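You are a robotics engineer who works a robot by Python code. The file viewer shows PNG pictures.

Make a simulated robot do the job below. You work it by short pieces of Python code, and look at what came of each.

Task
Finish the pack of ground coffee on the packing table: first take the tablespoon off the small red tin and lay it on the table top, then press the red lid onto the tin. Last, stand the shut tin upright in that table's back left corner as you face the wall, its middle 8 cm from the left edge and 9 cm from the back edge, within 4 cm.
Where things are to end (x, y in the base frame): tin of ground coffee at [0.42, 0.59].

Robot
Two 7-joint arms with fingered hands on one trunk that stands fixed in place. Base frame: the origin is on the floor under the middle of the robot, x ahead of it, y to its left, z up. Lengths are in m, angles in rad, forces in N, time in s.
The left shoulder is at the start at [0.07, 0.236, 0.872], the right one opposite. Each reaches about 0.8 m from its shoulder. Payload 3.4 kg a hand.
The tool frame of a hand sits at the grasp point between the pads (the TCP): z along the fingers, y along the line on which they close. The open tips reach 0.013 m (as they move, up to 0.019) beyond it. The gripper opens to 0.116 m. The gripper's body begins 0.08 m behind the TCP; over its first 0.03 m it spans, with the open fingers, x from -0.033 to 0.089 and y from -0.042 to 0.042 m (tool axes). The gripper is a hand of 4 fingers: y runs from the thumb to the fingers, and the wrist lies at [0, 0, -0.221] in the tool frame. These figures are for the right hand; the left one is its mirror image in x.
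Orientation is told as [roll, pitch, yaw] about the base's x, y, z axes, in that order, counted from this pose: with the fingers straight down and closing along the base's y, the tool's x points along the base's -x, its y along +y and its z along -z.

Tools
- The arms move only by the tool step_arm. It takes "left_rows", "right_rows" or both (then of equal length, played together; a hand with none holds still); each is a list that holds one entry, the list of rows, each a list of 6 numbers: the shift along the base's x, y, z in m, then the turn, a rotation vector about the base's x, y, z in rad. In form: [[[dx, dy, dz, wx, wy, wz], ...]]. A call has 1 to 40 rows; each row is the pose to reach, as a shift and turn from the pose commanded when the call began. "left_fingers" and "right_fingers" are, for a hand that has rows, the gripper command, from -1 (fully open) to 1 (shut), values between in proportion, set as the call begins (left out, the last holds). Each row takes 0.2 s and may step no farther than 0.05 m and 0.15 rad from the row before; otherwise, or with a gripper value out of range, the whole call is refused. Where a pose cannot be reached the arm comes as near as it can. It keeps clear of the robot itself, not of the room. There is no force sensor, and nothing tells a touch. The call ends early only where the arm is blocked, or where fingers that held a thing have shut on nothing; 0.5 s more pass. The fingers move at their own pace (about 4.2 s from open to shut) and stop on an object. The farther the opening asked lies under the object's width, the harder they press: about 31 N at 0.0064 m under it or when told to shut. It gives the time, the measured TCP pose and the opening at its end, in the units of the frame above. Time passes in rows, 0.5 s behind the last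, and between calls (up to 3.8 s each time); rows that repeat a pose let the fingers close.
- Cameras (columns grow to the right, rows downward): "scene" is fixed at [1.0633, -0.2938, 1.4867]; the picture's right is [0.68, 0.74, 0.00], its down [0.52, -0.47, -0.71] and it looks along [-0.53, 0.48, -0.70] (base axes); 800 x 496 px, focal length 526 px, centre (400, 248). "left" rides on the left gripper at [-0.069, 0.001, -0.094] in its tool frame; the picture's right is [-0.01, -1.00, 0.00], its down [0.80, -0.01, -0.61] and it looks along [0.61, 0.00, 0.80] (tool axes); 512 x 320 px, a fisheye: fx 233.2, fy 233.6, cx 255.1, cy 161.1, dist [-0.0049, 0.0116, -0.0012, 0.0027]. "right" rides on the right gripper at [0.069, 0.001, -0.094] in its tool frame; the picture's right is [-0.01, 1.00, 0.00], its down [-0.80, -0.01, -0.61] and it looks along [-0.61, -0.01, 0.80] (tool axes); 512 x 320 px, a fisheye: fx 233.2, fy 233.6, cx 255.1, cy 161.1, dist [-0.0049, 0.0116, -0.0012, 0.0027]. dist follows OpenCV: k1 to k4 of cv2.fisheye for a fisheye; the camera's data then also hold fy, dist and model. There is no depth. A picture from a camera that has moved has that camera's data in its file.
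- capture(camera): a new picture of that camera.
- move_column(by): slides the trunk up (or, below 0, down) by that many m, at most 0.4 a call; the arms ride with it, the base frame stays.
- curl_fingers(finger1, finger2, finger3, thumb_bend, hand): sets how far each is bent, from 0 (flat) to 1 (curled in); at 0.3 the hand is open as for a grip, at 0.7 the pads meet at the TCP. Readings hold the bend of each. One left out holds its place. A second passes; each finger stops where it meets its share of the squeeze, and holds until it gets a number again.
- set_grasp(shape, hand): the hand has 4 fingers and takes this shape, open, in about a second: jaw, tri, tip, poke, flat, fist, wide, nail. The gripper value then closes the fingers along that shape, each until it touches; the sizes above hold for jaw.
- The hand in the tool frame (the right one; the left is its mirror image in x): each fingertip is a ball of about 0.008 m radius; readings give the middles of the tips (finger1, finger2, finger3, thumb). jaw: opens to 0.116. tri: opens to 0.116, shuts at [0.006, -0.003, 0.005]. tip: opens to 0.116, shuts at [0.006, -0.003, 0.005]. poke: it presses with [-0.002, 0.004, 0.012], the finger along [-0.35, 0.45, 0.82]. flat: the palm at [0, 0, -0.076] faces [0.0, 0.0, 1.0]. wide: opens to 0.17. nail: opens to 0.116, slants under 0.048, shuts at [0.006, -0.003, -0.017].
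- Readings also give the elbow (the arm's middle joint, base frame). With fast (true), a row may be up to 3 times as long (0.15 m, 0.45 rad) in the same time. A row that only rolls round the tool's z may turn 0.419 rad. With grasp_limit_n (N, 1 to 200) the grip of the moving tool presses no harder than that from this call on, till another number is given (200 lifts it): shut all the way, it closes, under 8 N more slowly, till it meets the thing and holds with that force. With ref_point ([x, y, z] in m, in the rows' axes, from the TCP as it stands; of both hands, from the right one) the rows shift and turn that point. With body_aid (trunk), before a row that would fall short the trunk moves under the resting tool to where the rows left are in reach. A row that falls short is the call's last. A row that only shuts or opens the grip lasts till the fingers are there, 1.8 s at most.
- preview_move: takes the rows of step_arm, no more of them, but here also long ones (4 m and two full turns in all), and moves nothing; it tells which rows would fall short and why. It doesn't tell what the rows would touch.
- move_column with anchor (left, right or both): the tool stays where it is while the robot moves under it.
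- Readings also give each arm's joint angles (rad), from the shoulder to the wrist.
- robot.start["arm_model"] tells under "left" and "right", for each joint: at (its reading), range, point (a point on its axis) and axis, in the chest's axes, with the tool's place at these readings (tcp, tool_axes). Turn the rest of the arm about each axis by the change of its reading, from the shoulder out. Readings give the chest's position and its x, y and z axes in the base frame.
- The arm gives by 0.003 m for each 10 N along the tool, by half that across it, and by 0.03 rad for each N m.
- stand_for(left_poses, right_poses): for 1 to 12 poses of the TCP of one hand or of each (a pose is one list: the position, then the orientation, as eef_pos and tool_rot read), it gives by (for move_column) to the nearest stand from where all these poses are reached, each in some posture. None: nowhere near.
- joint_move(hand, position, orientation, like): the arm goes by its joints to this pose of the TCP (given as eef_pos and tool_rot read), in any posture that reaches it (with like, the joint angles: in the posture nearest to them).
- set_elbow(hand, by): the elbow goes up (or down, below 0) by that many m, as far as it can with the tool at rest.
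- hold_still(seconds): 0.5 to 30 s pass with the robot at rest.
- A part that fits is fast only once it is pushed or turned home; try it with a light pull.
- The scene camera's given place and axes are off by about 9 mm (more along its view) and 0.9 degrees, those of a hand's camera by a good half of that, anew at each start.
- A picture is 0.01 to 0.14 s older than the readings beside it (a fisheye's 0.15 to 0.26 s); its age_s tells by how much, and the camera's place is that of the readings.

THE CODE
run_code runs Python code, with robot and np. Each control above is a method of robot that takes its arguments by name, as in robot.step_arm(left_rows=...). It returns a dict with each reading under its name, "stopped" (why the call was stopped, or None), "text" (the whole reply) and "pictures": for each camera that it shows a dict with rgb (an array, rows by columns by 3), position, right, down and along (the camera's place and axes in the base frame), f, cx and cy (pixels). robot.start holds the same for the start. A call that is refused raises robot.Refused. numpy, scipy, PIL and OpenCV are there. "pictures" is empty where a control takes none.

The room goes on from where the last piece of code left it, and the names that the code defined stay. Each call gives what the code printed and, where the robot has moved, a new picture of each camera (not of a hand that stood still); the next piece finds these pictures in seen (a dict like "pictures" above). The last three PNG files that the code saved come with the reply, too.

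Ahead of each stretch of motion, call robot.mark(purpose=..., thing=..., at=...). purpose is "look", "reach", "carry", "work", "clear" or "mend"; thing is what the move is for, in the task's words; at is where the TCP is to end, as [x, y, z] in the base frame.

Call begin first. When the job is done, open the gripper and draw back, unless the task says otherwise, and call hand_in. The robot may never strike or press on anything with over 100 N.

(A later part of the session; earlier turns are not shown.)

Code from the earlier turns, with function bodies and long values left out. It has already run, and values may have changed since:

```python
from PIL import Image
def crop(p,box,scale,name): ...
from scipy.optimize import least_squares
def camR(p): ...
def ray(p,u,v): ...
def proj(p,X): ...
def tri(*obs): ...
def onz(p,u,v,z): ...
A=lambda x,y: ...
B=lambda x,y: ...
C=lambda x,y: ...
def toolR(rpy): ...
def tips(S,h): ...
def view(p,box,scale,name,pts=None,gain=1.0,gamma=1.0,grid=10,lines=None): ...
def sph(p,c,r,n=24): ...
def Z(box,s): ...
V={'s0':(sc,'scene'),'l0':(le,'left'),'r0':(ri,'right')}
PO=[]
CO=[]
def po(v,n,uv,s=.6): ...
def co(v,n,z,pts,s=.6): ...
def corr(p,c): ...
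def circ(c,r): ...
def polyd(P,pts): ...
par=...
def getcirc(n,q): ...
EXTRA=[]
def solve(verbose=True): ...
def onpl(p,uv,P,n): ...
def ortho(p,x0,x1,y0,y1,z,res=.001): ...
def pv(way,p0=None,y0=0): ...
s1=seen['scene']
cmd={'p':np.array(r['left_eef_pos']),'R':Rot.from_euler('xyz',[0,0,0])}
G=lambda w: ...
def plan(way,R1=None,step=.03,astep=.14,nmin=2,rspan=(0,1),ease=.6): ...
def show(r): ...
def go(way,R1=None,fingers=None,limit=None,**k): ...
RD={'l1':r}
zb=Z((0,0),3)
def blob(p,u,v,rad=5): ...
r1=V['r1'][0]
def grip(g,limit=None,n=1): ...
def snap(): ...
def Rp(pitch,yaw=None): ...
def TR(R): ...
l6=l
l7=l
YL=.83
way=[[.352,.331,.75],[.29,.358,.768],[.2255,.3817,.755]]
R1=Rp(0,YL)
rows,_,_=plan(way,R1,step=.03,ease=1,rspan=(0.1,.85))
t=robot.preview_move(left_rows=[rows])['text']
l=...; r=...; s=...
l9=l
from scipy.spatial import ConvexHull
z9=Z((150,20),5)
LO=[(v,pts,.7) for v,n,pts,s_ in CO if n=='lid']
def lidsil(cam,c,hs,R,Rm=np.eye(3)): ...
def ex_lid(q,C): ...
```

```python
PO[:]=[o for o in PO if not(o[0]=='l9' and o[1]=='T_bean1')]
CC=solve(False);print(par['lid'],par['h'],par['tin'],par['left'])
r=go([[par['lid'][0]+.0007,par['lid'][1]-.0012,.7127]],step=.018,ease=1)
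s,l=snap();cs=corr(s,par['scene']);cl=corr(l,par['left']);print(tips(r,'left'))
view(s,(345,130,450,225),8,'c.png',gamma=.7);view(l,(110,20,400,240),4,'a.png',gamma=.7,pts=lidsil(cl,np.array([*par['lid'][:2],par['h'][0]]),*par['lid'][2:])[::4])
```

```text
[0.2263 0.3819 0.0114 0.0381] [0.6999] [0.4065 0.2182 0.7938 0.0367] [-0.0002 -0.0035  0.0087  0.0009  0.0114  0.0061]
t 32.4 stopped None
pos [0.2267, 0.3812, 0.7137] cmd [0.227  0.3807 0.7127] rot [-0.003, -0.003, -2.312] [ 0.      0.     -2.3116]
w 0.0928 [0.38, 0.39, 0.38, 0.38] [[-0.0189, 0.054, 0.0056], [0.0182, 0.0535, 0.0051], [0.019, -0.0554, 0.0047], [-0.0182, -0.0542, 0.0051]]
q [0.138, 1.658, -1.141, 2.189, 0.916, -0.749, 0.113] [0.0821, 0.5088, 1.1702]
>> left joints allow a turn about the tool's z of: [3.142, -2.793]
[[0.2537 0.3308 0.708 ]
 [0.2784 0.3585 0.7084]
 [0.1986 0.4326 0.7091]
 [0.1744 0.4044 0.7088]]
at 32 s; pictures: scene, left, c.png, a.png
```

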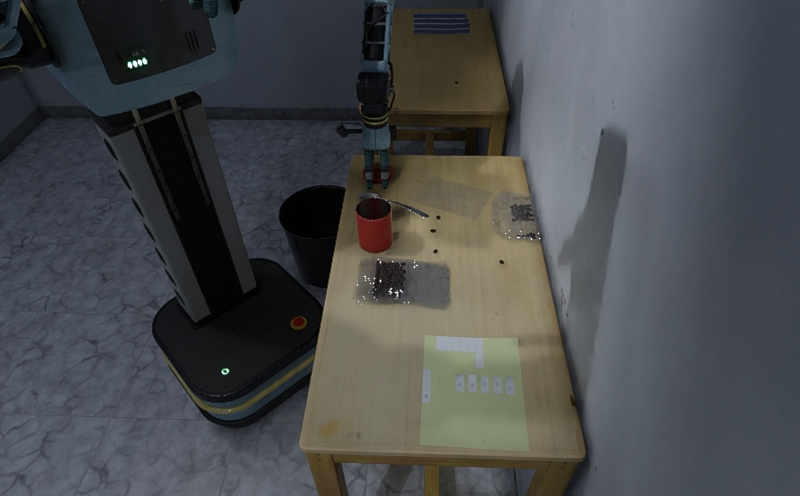

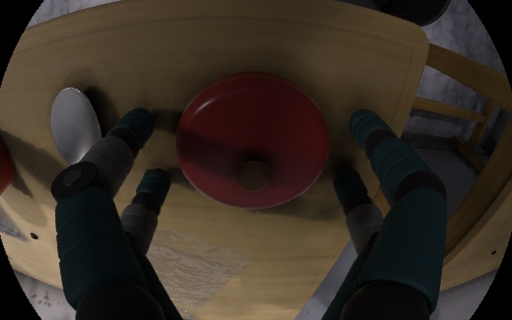

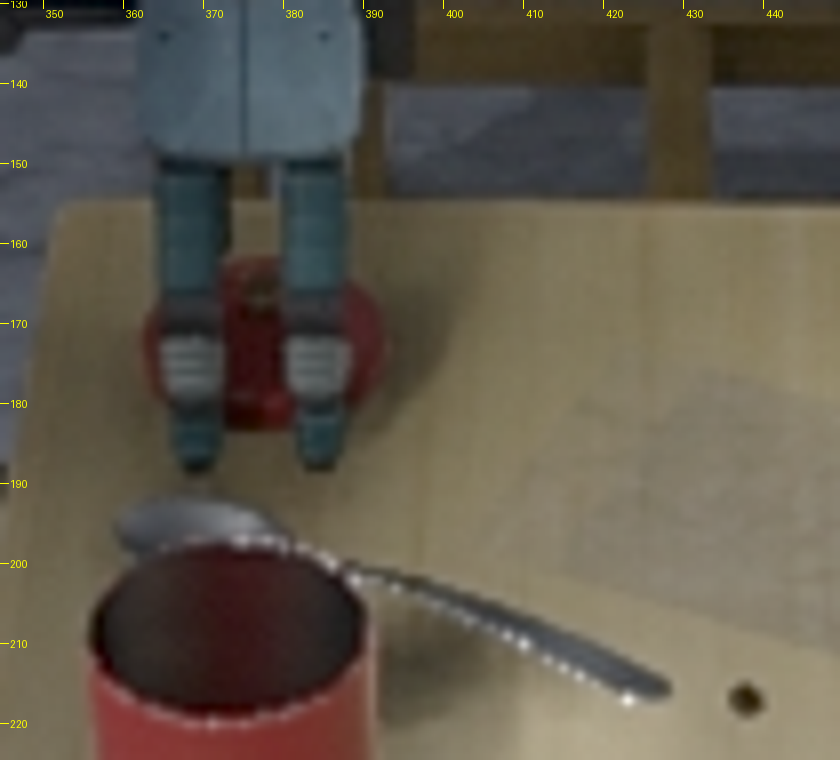

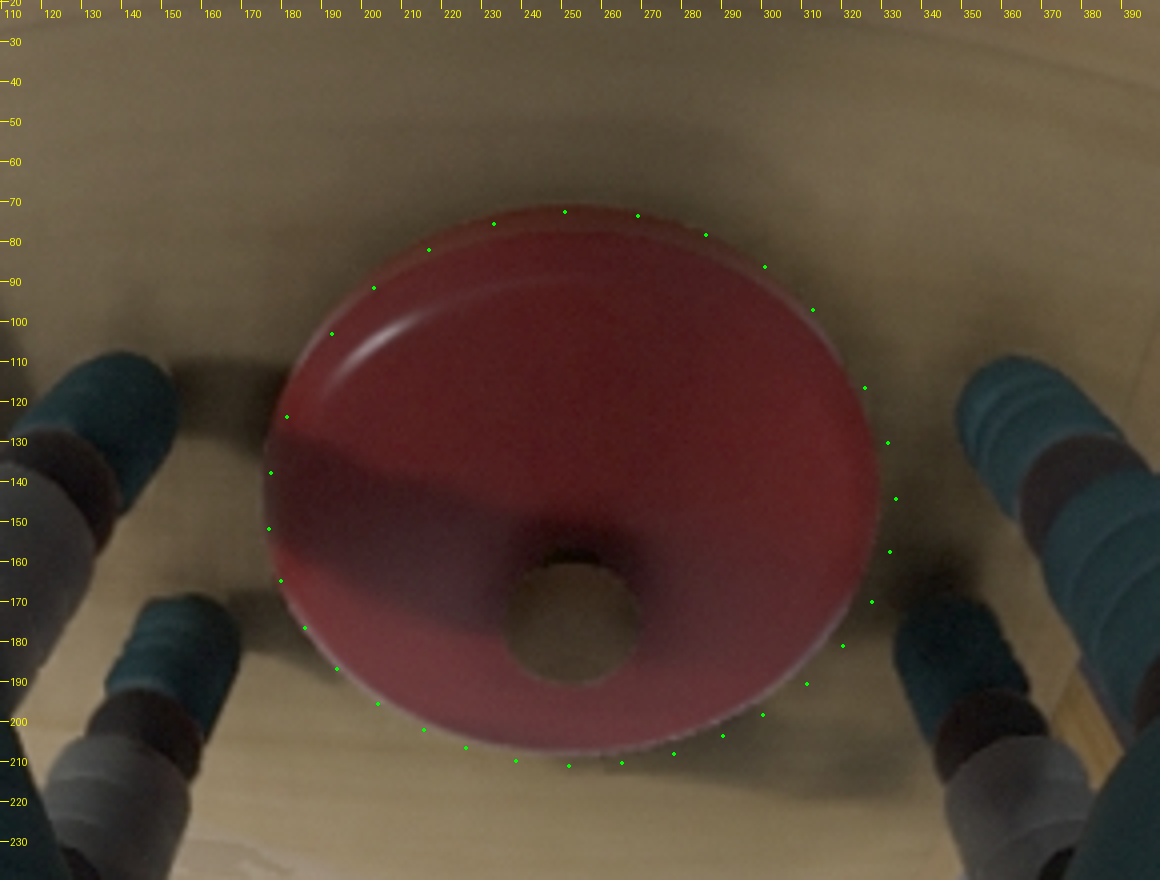

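```python
r=grip(1,20)
s,l=snap();cs=corr(s,par['scene']);cl=corr(l,par['left']);print(tips(r,'left'))
view(s,(345,130,450,225),8,'c.png',gamma=.7);view(l,(110,20,400,240),4,'a.png',gamma=.7,pts=lidsil(cl,np.array([*par['lid'][:2],par['h'][0]]),*par['lid'][2:])[::4])
```

```text
t 34.4 stopped None
pos [0.2267, 0.3813, 0.7136] cmd [0.227  0.3807 0.7127] rot [-0.003, -0.003, -2.31] [ 0.      0.     -2.3116]
w 0.0609 [0.47, 0.47, 0.5, 0.49] [[-0.0188, 0.041, 0.0056], [0.019, 0.042, 0.0047], [0.0193, -0.0382, 0.0049], [-0.0196, -0.0371, 0.0048]]
q [0.138, 1.658, -1.141, 2.189, 0.915, -0.749, 0.113] [0.0821, 0.5088, 1.1702]
>> left joints allow a turn about the tool's z of: [3.142, -2.793]
[[0.2443 0.3398 0.7079]
 [0.2705 0.367  0.7087]
 [0.2115 0.4213 0.7088]
 [0.1861 0.3918 0.709 ]]
at 34 s; pictures: scene, left, c.png, a.png
```

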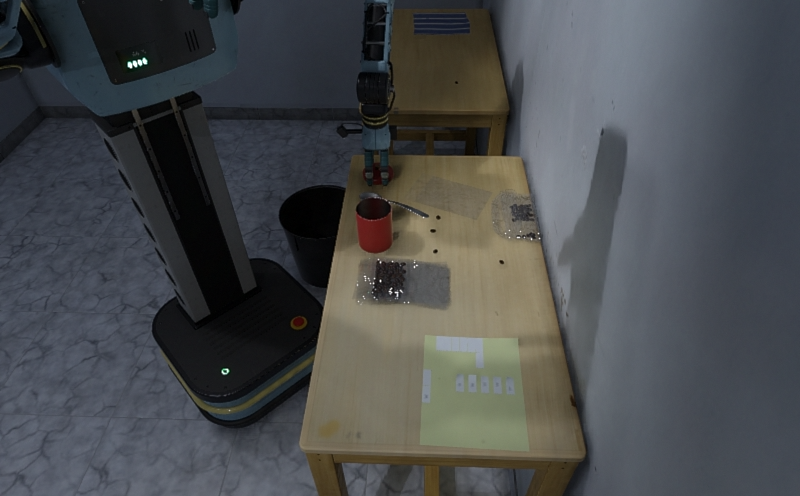

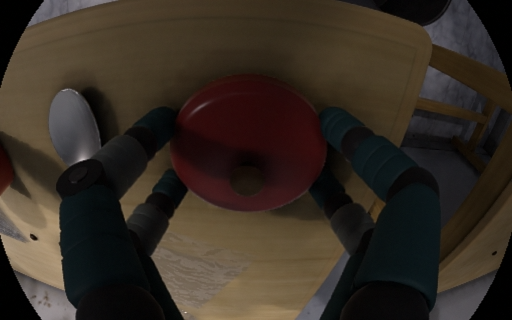

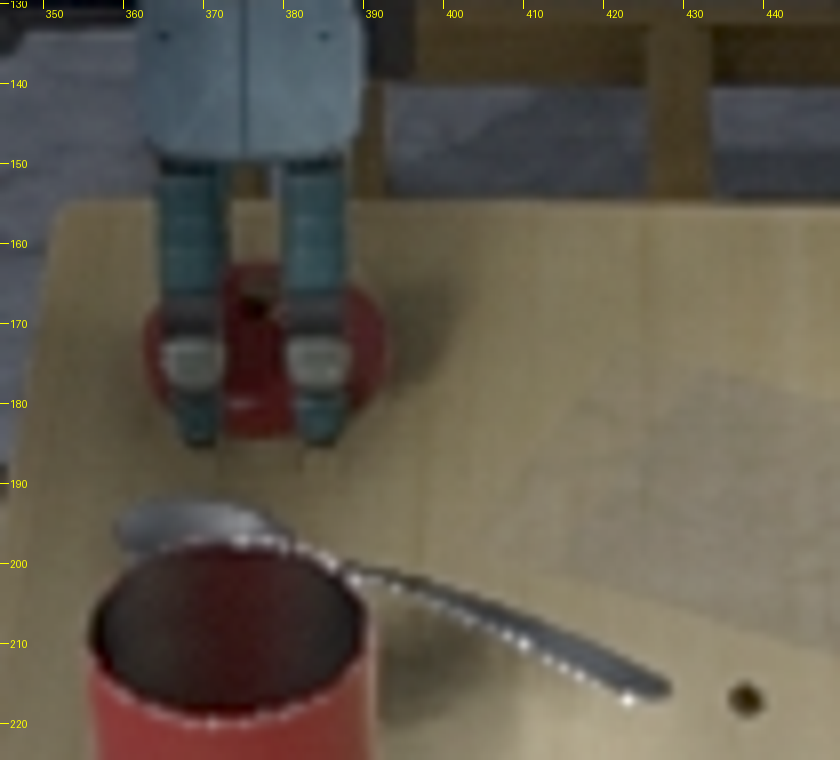

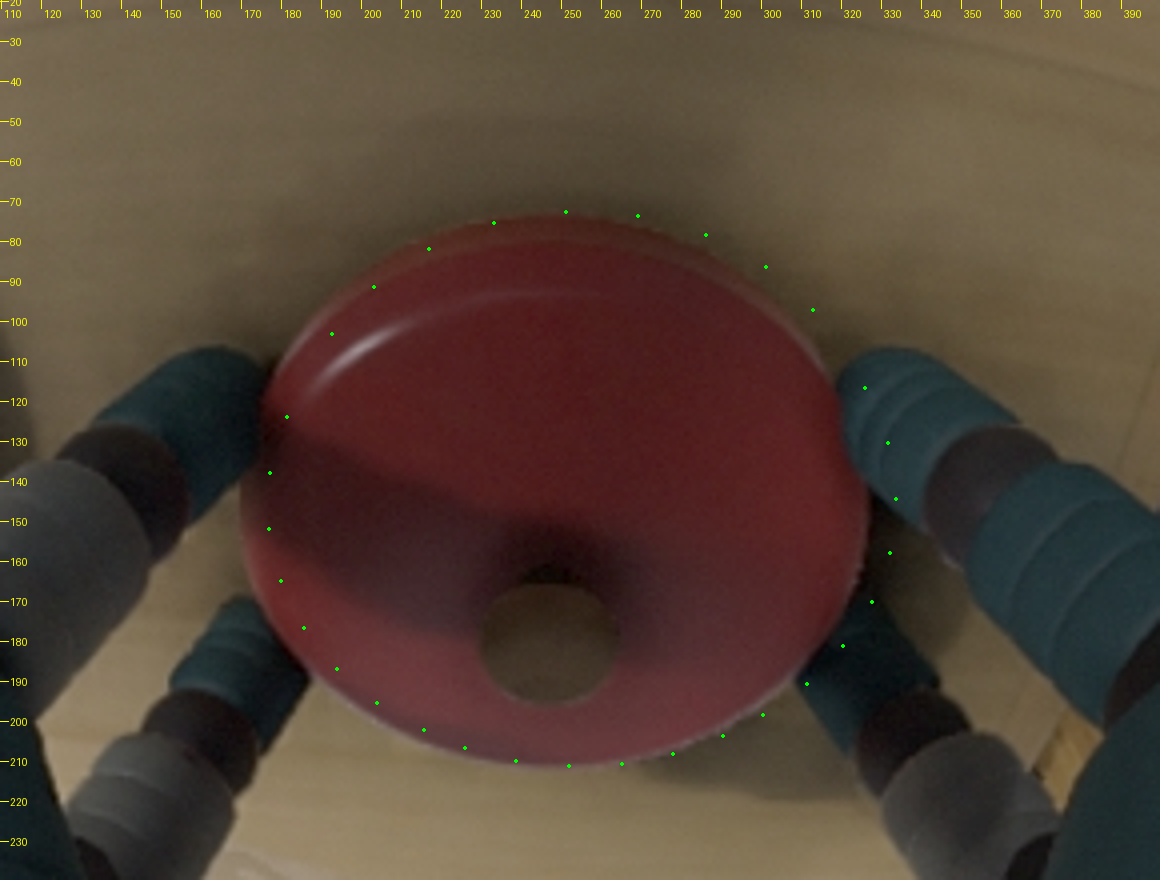

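```python
l10=l;RD['l10']=r
robot.mark(purpose='carry',thing='red lid',at=[.405,.2195,.80])
r=go([[.228,.380,.745]],step=.014,ease=1)
s,l=snap()
view(s,(345,130,450,225),8,'c.png',gamma=.7);view(l,(110,20,400,240),4,'a.png',gamma=.7)
```

```text
t 35.7 stopped None
pos [0.2256, 0.3803, 0.7472] cmd [0.228 0.38  0.745] rot [-0.003, -0.003, -2.31] [ 0.      0.     -2.3116]
w 0.0609 [0.47, 0.47, 0.5, 0.49] [[-0.0188, 0.041, 0.0056], [0.019, 0.042, 0.0047], [0.0193, -0.0382, 0.0049], [-0.0196, -0.0371, 0.0048]]
q [0.161, 1.768, -1.117, 2.286, 0.984, -0.756, 0.105] [0.0775, 0.5082, 1.1996]
>> left joints allow a turn about the tool's z of: [3.142, -2.967]
at 36 s; pictures: scene, left, c.png, a.png
```

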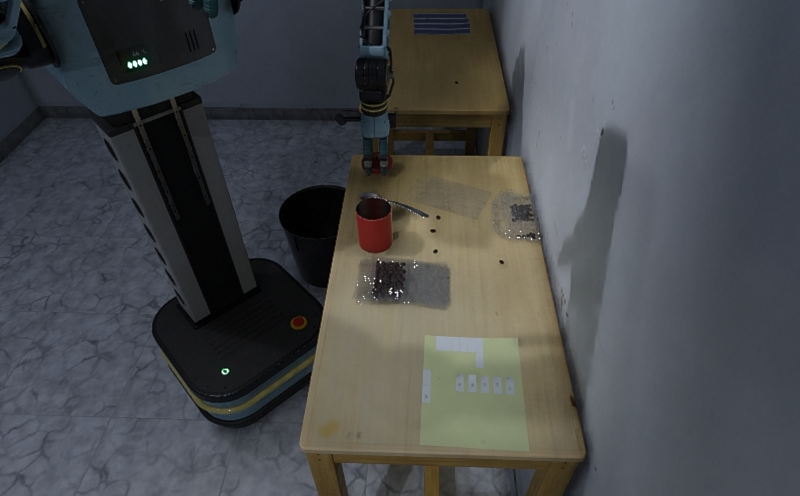

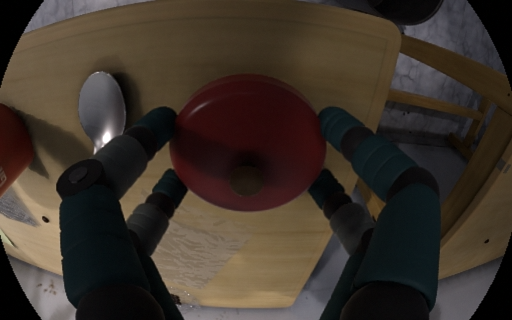

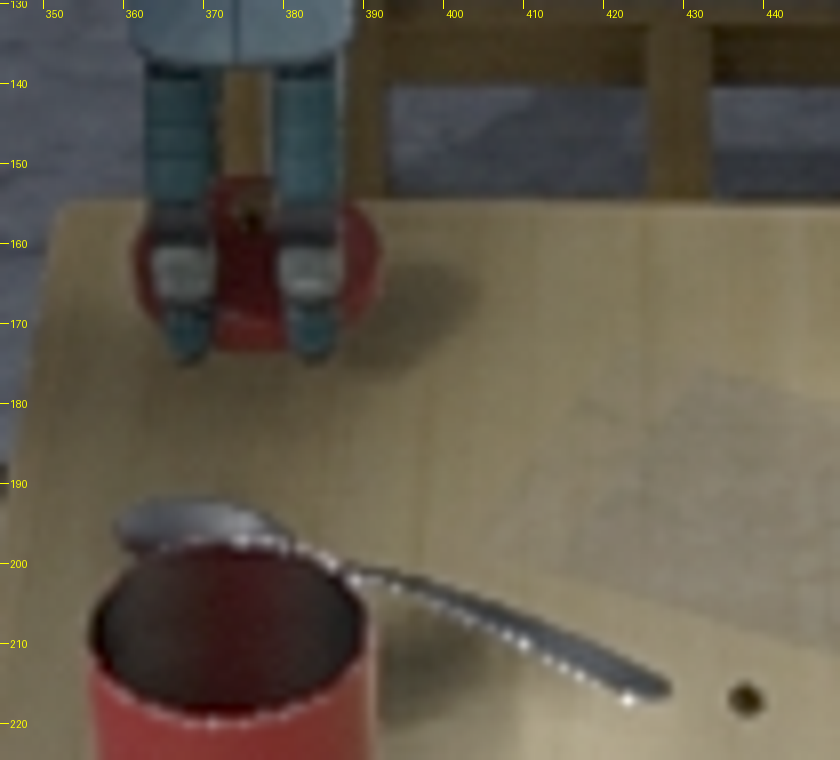

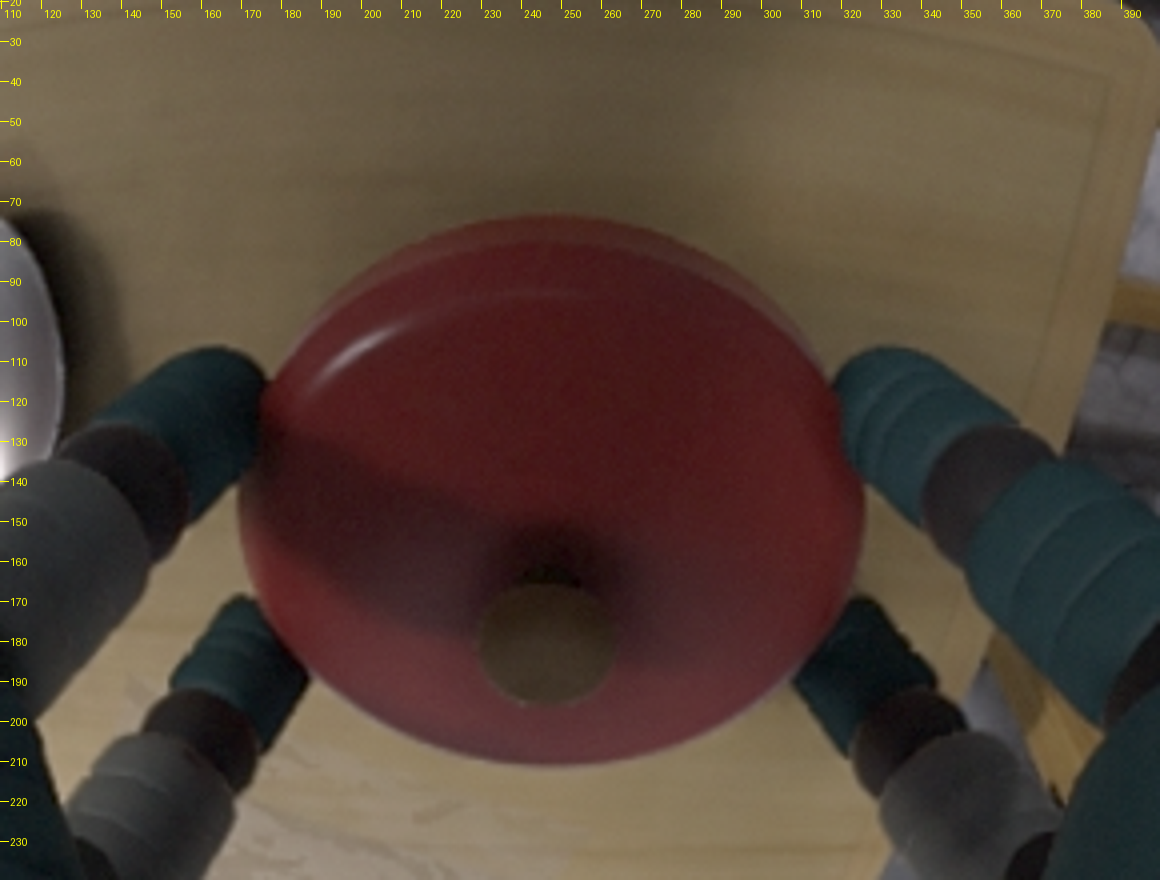

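```python
z11=Z((110,20),4)
lp=np.array([z11(*q) for q in [(237,505),(246,440),(300,338),(370,268),(455,226),(550,213),(645,226),(730,268),(800,338),(856,440),(866,505),(852,585),(780,688),(710,735),(630,762),(550,769),(470,761),(390,735),(325,692),(250,585)]])
def fitlid(l,r,lp,kn=None):
    cl=corr(l,par['left']);pe=np.array(r['left_eef_pos']);Rt=toolR(r['left_tool_rot'])
    def f(x):
        o=polyd(lidsil(cl,x,*par['lid'][2:]),lp)
        if kn is not None: o=np.r_[o,proj(cl,x+[0,0,par['knob'][2]-par['h'][0]])[0]-kn]
        return o
    o=least_squares(f,pe-[0,0,.0137],x_scale=.001);print('lid',o.x,'tool',(o.x-pe)@Rt,np.round(o.fun,1));return o.x,(o.x-pe)@Rt
_,off=fitlid(l,r,lp,z11(547,640))
c0=par['tin'][:3];tgt=c0+[0,0,.010]-TR(cmd['R'])@off;print(tgt)
way=[[.262,.348,.792],[.325,.291,.828],[.385,.237,.827],tgt]
rows,_,_=plan(way,step=.035,ease=1);t=robot.preview_move(left_rows=[rows])['text'];print(len(rows),t)
if t.startswith('every'):
    r=go(way,step=.035,ease=1)
    s,l=snap();cs=corr(s,par['scene']);cl=corr(l,par['left'])
    lc=np.array(r['left_eef_pos'])+toolR(r['left_tool_rot'])@off;print('lid-tin',lc-c0)
    view(s,(335,165,415,260),11,'c.png',gamma=.7,pts=np.vstack([lidsil(cs,lc,*par['lid'][2:])[::6],proj(cs,getcirc('rim',par))[::6]]));view(l,(110,0,400,240),4,'a.png',gamma=.7,pts=np.vstack([proj(cl,getcirc('rim',par))[::4],proj(cl,getcirc('base',par))[::4]]))
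```

```text
lid [0.2282 0.3787 0.7332] tool [0.0006 0.0031 0.014 ] [ 0.5  0.3  0.3  0.2 -0.3 -0.1 -0.3  0.2  0.5 -0.2  0.   0.1 -0.1 -0.4 -0.2  0.2 -0.1 -0.8 -0.7  0.   0.2  1.2]
[0.4038 0.2198 0.8178]
16 every row is in reach
left fingertips at the last pose, as now bent (base frame): [[0.42, 0.179, 0.814], [0.447, 0.206, 0.814], [0.388, 0.26, 0.814], [0.363, 0.231, 0.815]]
t 39.0 stopped None
pos [0.4016, 0.2207, 0.8204] cmd [0.4038 0.2198 0.8178] rot [-0.005, -0.003, -2.312] [ 0.      0.     -2.3116]
w 0.0609 [0.47, 0.47, 0.5, 0.49] [[-0.0188, 0.041, 0.0056], [0.019, 0.042, 0.0047], [0.0188, -0.037, 0.0054], [-0.0196, -0.0371, 0.0048]]
q [0.637, 0.93, -0.927, 2.023, 1.047, -1.642, 0.159] [0.1914, 0.4429, 1.0364]
>> left joints allow a turn about the tool's z of: [3.142, -3.142]
lid-tin [-0.0023  0.0009  0.0126]
at 39 s; pictures: scene, left, c.png, a.png
```

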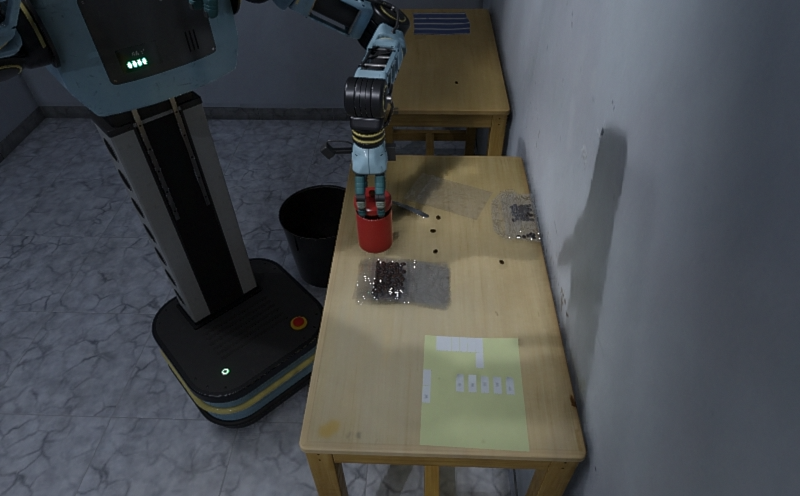

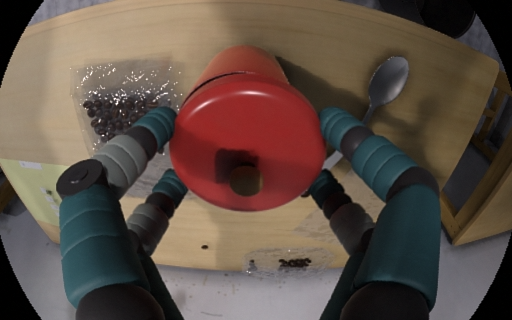

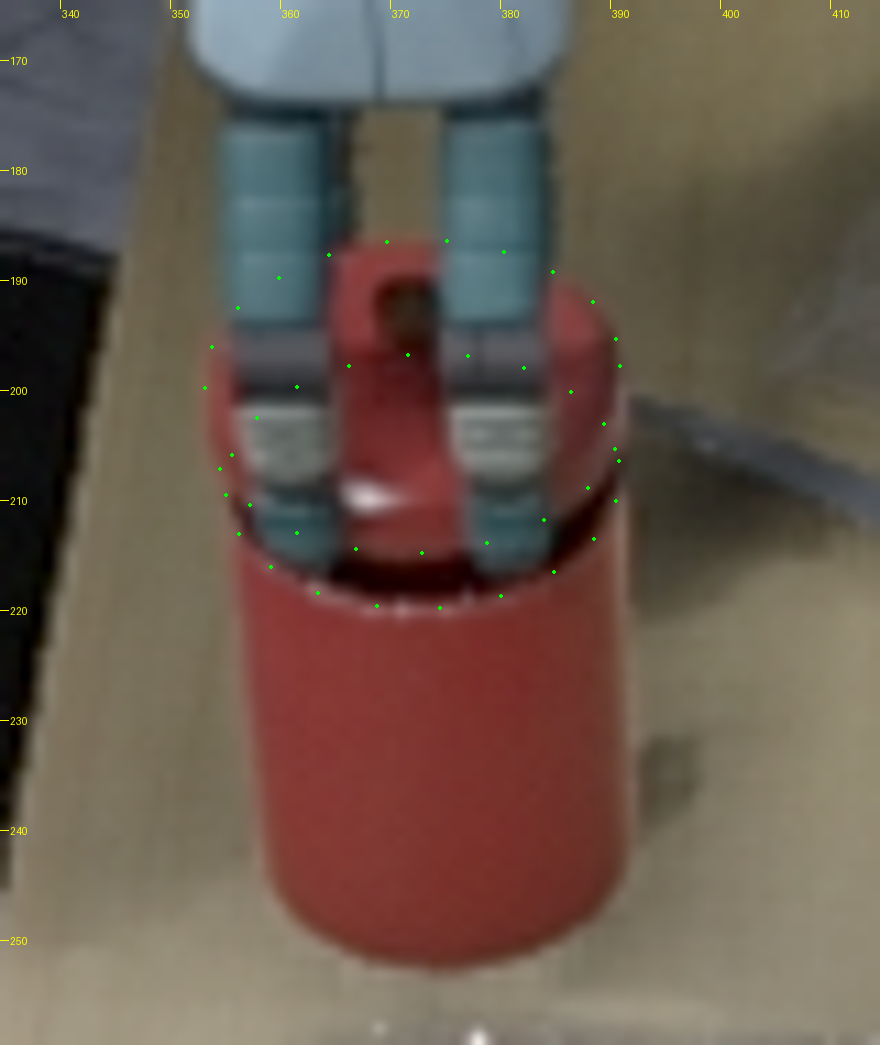

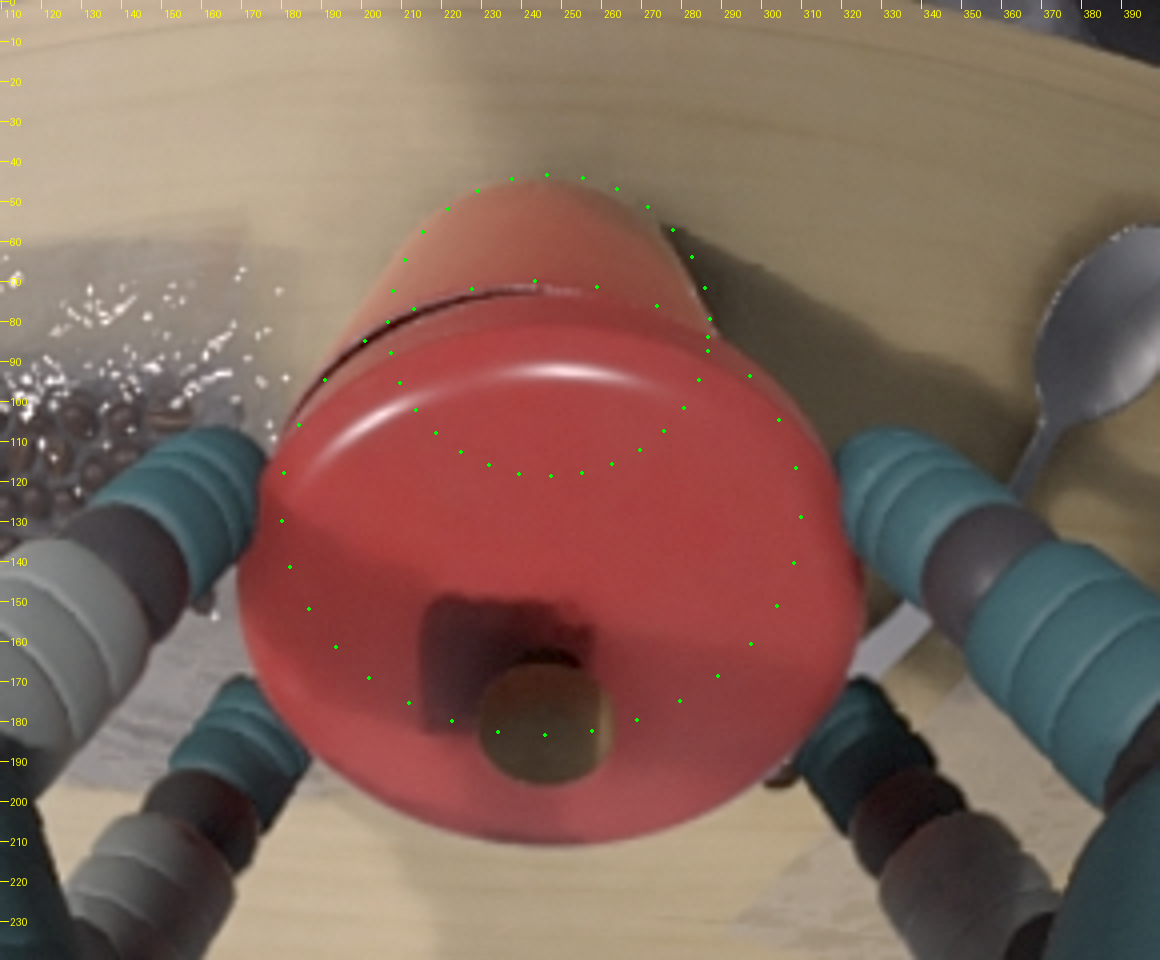

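```python
def chk():
    global s,l,cs,cl,lc
    s,l=snap();cs=corr(s,par['scene']);cl=corr(l,par['left'])
    lc=np.array(r['left_eef_pos'])+toolR(r['left_tool_rot'])@off;print('lid-tin',lc-c0)
    view(s,(335,175,415,260),11,'c.png',gamma=.7,pts=np.vstack([lidsil(cs,lc,*par['lid'][2:])[::6],proj(cs,getcirc('base',par))[::6]]));view(l,(130,20,370,220),5,'a.png',gamma=.7,pts=np.vstack([lp,proj(cl,getcirc('base',par))[::4]]))
r=go([cmd['p']+[.0012,-.0001,-.009]],nmin=4,ease=1);chk()
```

```text
t 40.4 stopped None
pos [0.4033, 0.2187, 0.8103] cmd [0.405  0.2197 0.8088] rot [-0.003, -0.003, -2.312] [ 0.      0.     -2.3116]
w 0.0611 [0.47, 0.47, 0.5, 0.49] [[-0.0188, 0.041, 0.0056], [0.019, 0.042, 0.0047], [0.0188, -0.037, 0.0054], [-0.0196, -0.0371, 0.0048]]
q [0.627, 0.916, -0.939, 2.0, 1.025, -1.621, 0.154] [0.1888, 0.4394, 1.0308]
>> left joints allow a turn about the tool's z of: [3.142, -3.142]
lid-tin [-0.0005 -0.0011  0.0025]
at 40 s; pictures: scene, left, c.png, a.png
```

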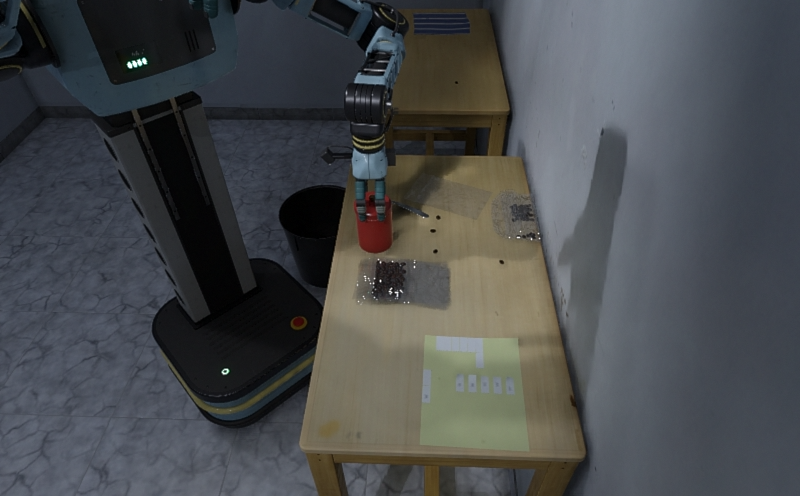

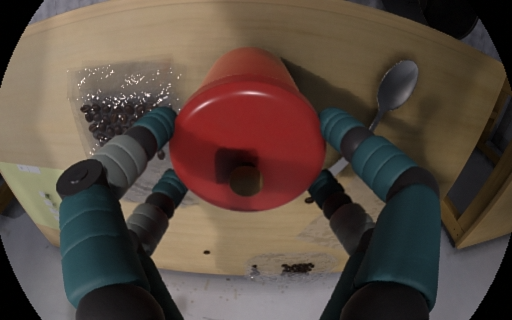

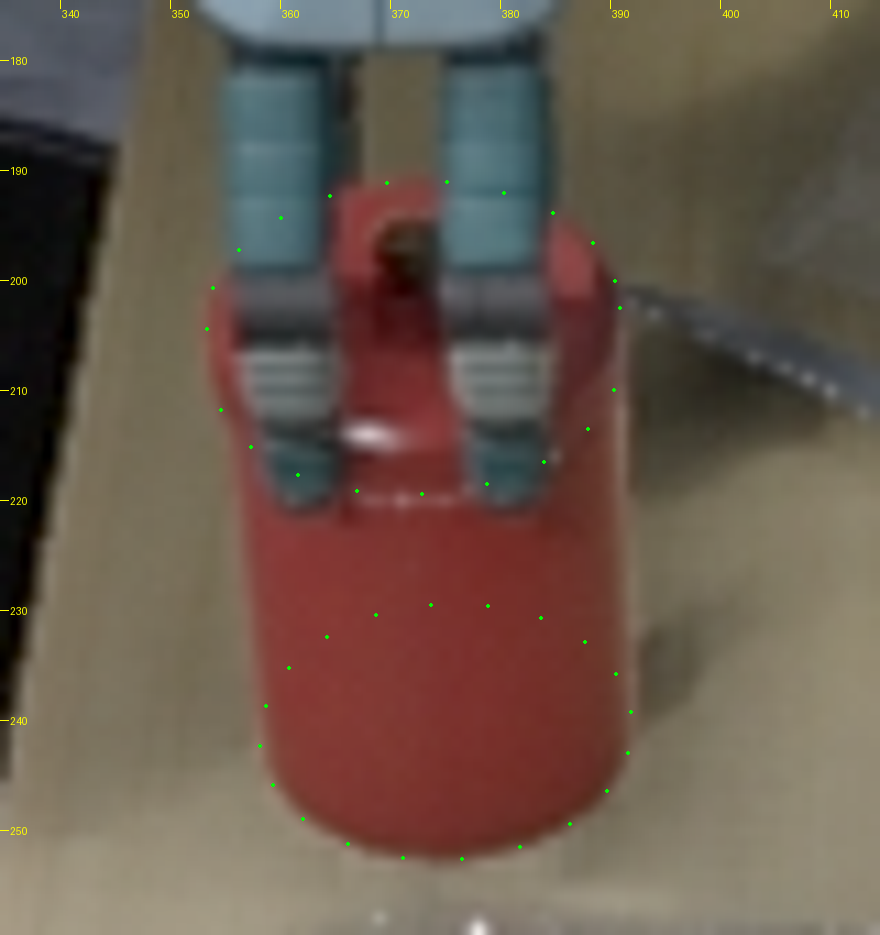

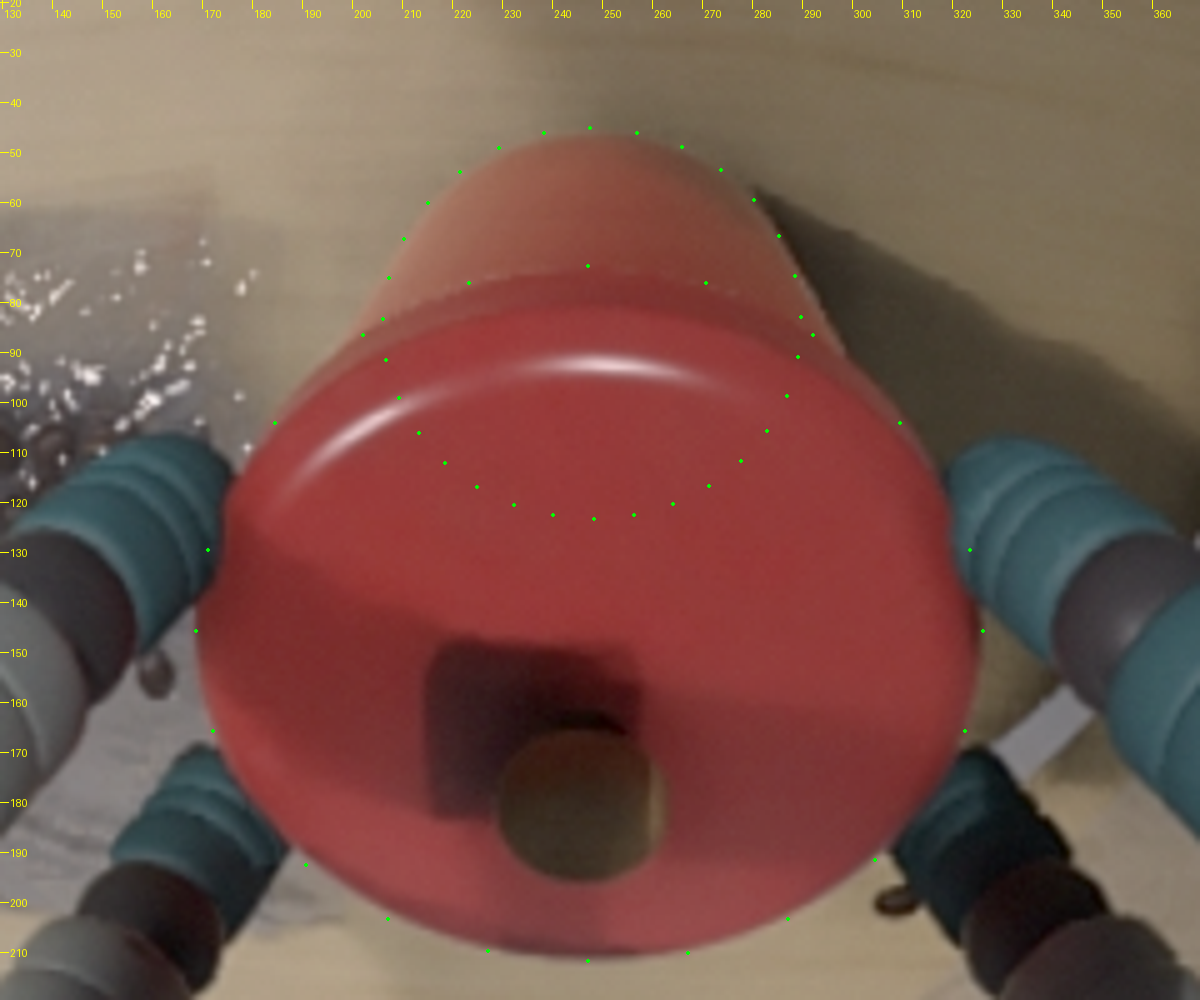

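```python
robot.mark(purpose='work',thing='red lid',at=[.4038,.2198,.796])
def rel(rows,**kw):
    r=robot.step_arm(left_rows=[[[*map(float,x),0,0,0] for x in rows]],**kw);cmd['p']=cmd['p']+rows[-1];show(r);return r
r=rel([[.0005,.001,-.001],[.0005,.0012,-.0025],[.0005,.0012,-.005],[.0005,.0012,-.008],[.0005,.0012,-.011],[.0005,.0012,-.0125]]);chk()
```

```text
t 42.3 stopped None
pos [0.4058, 0.2207, 0.8047] cmd [0.4055 0.2209 0.7963] rot [0.023, 0.004, -2.311] [ 0.      0.     -2.3116]
w 0.0604 [0.47, 0.47, 0.5, 0.49] [[-0.0189, 0.0416, 0.0033], [0.0195, 0.0415, 0.0038], [0.0192, -0.0381, 0.0056], [-0.0196, -0.0371, 0.0048]]
q [0.607, 0.929, -0.937, 1.995, 1.009, -1.576, 0.14] [0.1889, 0.4413, 1.0332]
>> left joints allow a turn about the tool's z of: [3.142, -3.316]
lid-tin [ 0.0023  0.0007 -0.003 ]
at 42 s; pictures: scene, left, c.png, a.png
```

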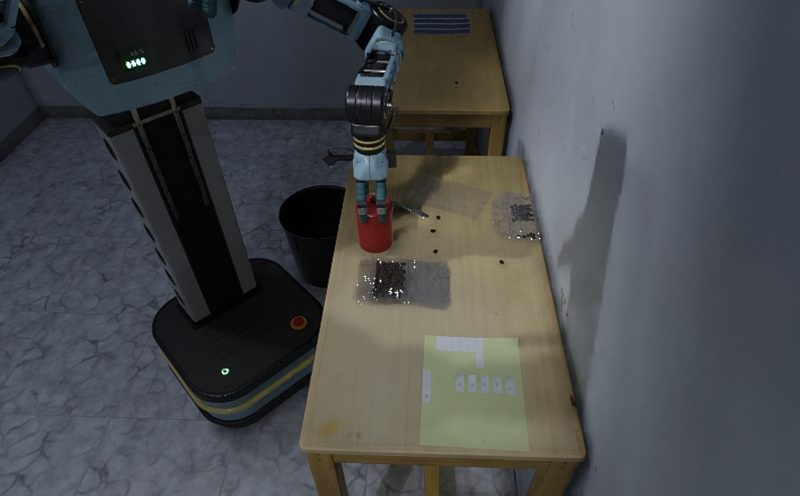

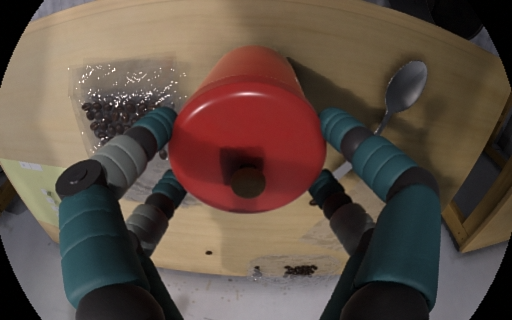

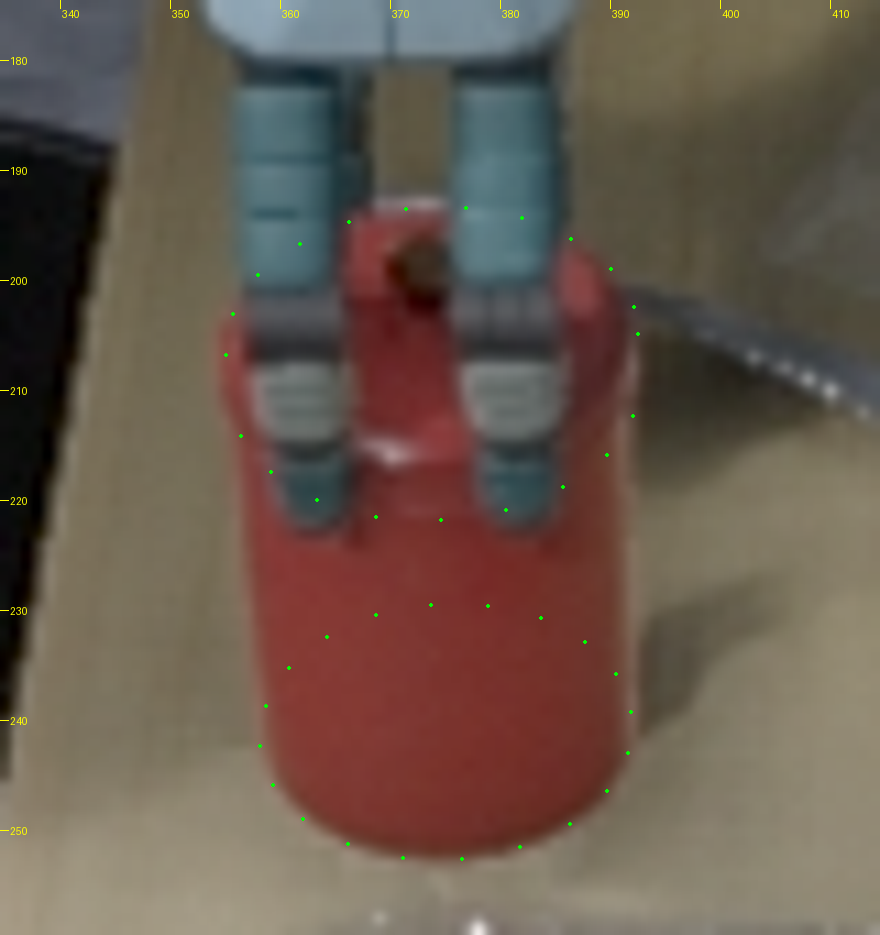

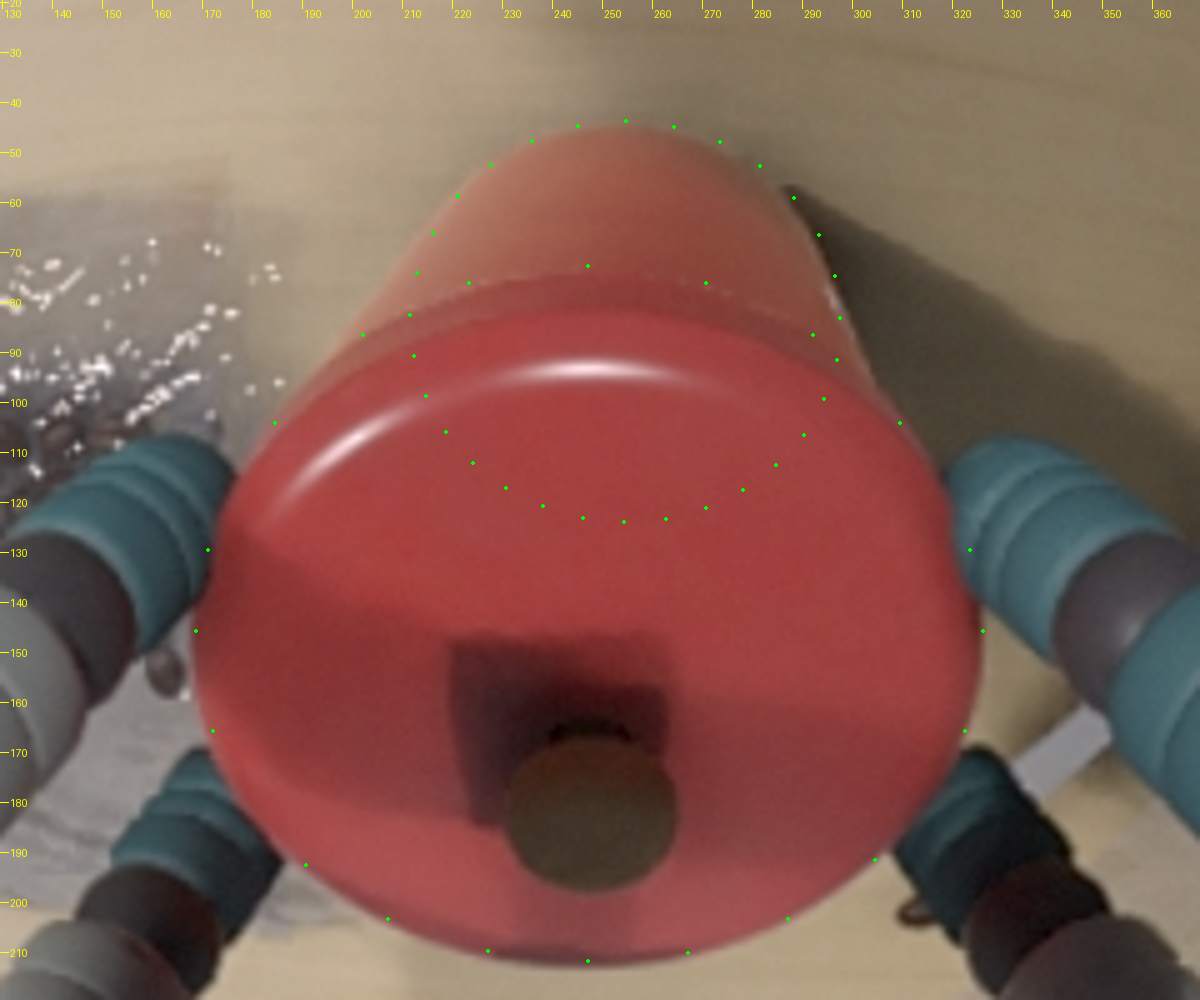

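```python
sA,lA=s,l;rA=r
def edges(p,v,u0,u1):
    a=np.asarray(p['rgb']).astype(float)[v-1:v+2,u0:u1].mean(0);return np.round(a[:,1]/a[:,0],2)
for v in (203,206,209,212,216,222,230,240):
    print(v,'L0',edges(s1,v,351,362),'R0',edges(s1,v,387,396));print(v,'L1',edges(sA,v,351,362),'R1',edges(sA,v,387,396))
ims=[view(p,(345,180,402,260),11,None,gamma=.6) for p in (s1,sA)]
Image.fromarray(np.hstack([np.array(i) for i in ims])).save('c.png')
rp=robot.capture(camera='right')['pictures']['right']
ims=[view(p,(295,10,360,75),10,None,gamma=.6) for p in (r1,rp)]
Image.fromarray(np.hstack([np.array(i) for i in ims])).save('b.png')
view(lA,(165,35,330,130),8,'a.png',gamma=1)
```

```text
203 L0 [1.   0.99 0.98 0.98 0.96 0.94 0.88 0.83 0.77 0.79 0.84] R0 [0.78 0.83 0.88 0.9  0.9  0.9  0.91 0.9  0.9 ]
203 L1 [0.9  0.9  0.88 0.8  0.69 0.65 0.74 0.93 1.03 1.05 1.06] R1 [0.38 0.37 0.36 0.38 0.49 0.72 0.85 0.93 1.  ]
206 L0 [1.02 1.01 1.   1.   1.   1.   1.   1.01 1.   1.01 1.02] R0 [1.05 1.05 1.04 1.02 1.02 1.02 1.03 1.01 1.01]
206 L1 [0.9  0.9  0.84 0.68 0.47 0.45 0.43 0.67 0.96 1.04 1.03] R1 [0.38 0.35 0.38 0.35 0.46 0.7  0.75 0.81 0.89]
209 L0 [1.05 1.04 1.04 1.04 1.04 1.04 1.04 1.04 1.01 1.02 1.  ] R0 [1.02 0.98 0.75 0.7  0.82 0.84 0.94 0.99 1.01]
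209 L1 [0.91 0.9  0.85 0.7  0.47 0.38 0.52 0.79 1.   1.08 1.08] R1 [0.44 0.37 0.37 0.4  0.57 0.72 0.7  0.78 0.87]
212 L0 [1.01 0.98 0.96 0.92 0.84 0.72 0.44 0.3  0.67 0.85 0.89] R0 [0.59 0.48 0.55 0.62 0.73 0.71 0.81 0.91 0.92]
212 L1 [0.9  0.91 0.89 0.8  0.62 0.44 0.47 0.72 0.92 1.05 1.1 ] R1 [0.42 0.4  0.43 0.49 0.64 0.69 0.73 0.8  0.87]
216 L0 [0.91 0.91 0.91 0.88 0.79 0.55 0.39 0.43 0.47 0.49 0.5 ] R0 [0.41 0.44 0.47 0.58 0.73 0.73 0.83 0.9  0.91]
216 L1 [0.9  0.91 0.9  0.87 0.76 0.6  0.43 0.45 0.61 0.85 1.08] R1 [0.41 0.41 0.46 0.53 0.68 0.73 0.82 0.89 0.91]
222 L0 [0.9  0.9  0.9  0.88 0.83 0.72 0.5  0.36 0.32 0.3  0.29] R0 [0.36 0.39 0.44 0.55 0.7  0.8  0.88 0.9  0.91]
222 L1 [0.9  0.91 0.9  0.89 0.85 0.73 0.5  0.36 0.36 0.43 0.58] R1 [0.35 0.37 0.42 0.49 0.63 0.77 0.87 0.89 0.9 ]
230 L0 [0.89 0.89 0.88 0.89 0.88 0.83 0.7  0.47 0.36 0.31 0.3 ] R0 [0.37 0.39 0.43 0.5  0.66 0.8  0.87 0.9  0.91]
230 L1 [0.9  0.89 0.88 0.89 0.87 0.81 0.67 0.45 0.35 0.32 0.3 ] R1 [0.35 0.36 0.39 0.45 0.6  0.76 0.84 0.88 0.89]
240 L0 [0.89 0.89 0.9  0.91 0.91 0.9  0.83 0.71 0.51 0.39 0.34] R0 [0.33 0.36 0.37 0.44 0.55 0.72 0.81 0.89 0.9 ]
240 L1 [0.89 0.9  0.9  0.9  0.9  0.88 0.82 0.7  0.5  0.38 0.33] R1 [0.33 0.33 0.36 0.4  0.54 0.71 0.76 0.85 0.89]
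at 42 s; pictures: c.png, b.png, a.png
```

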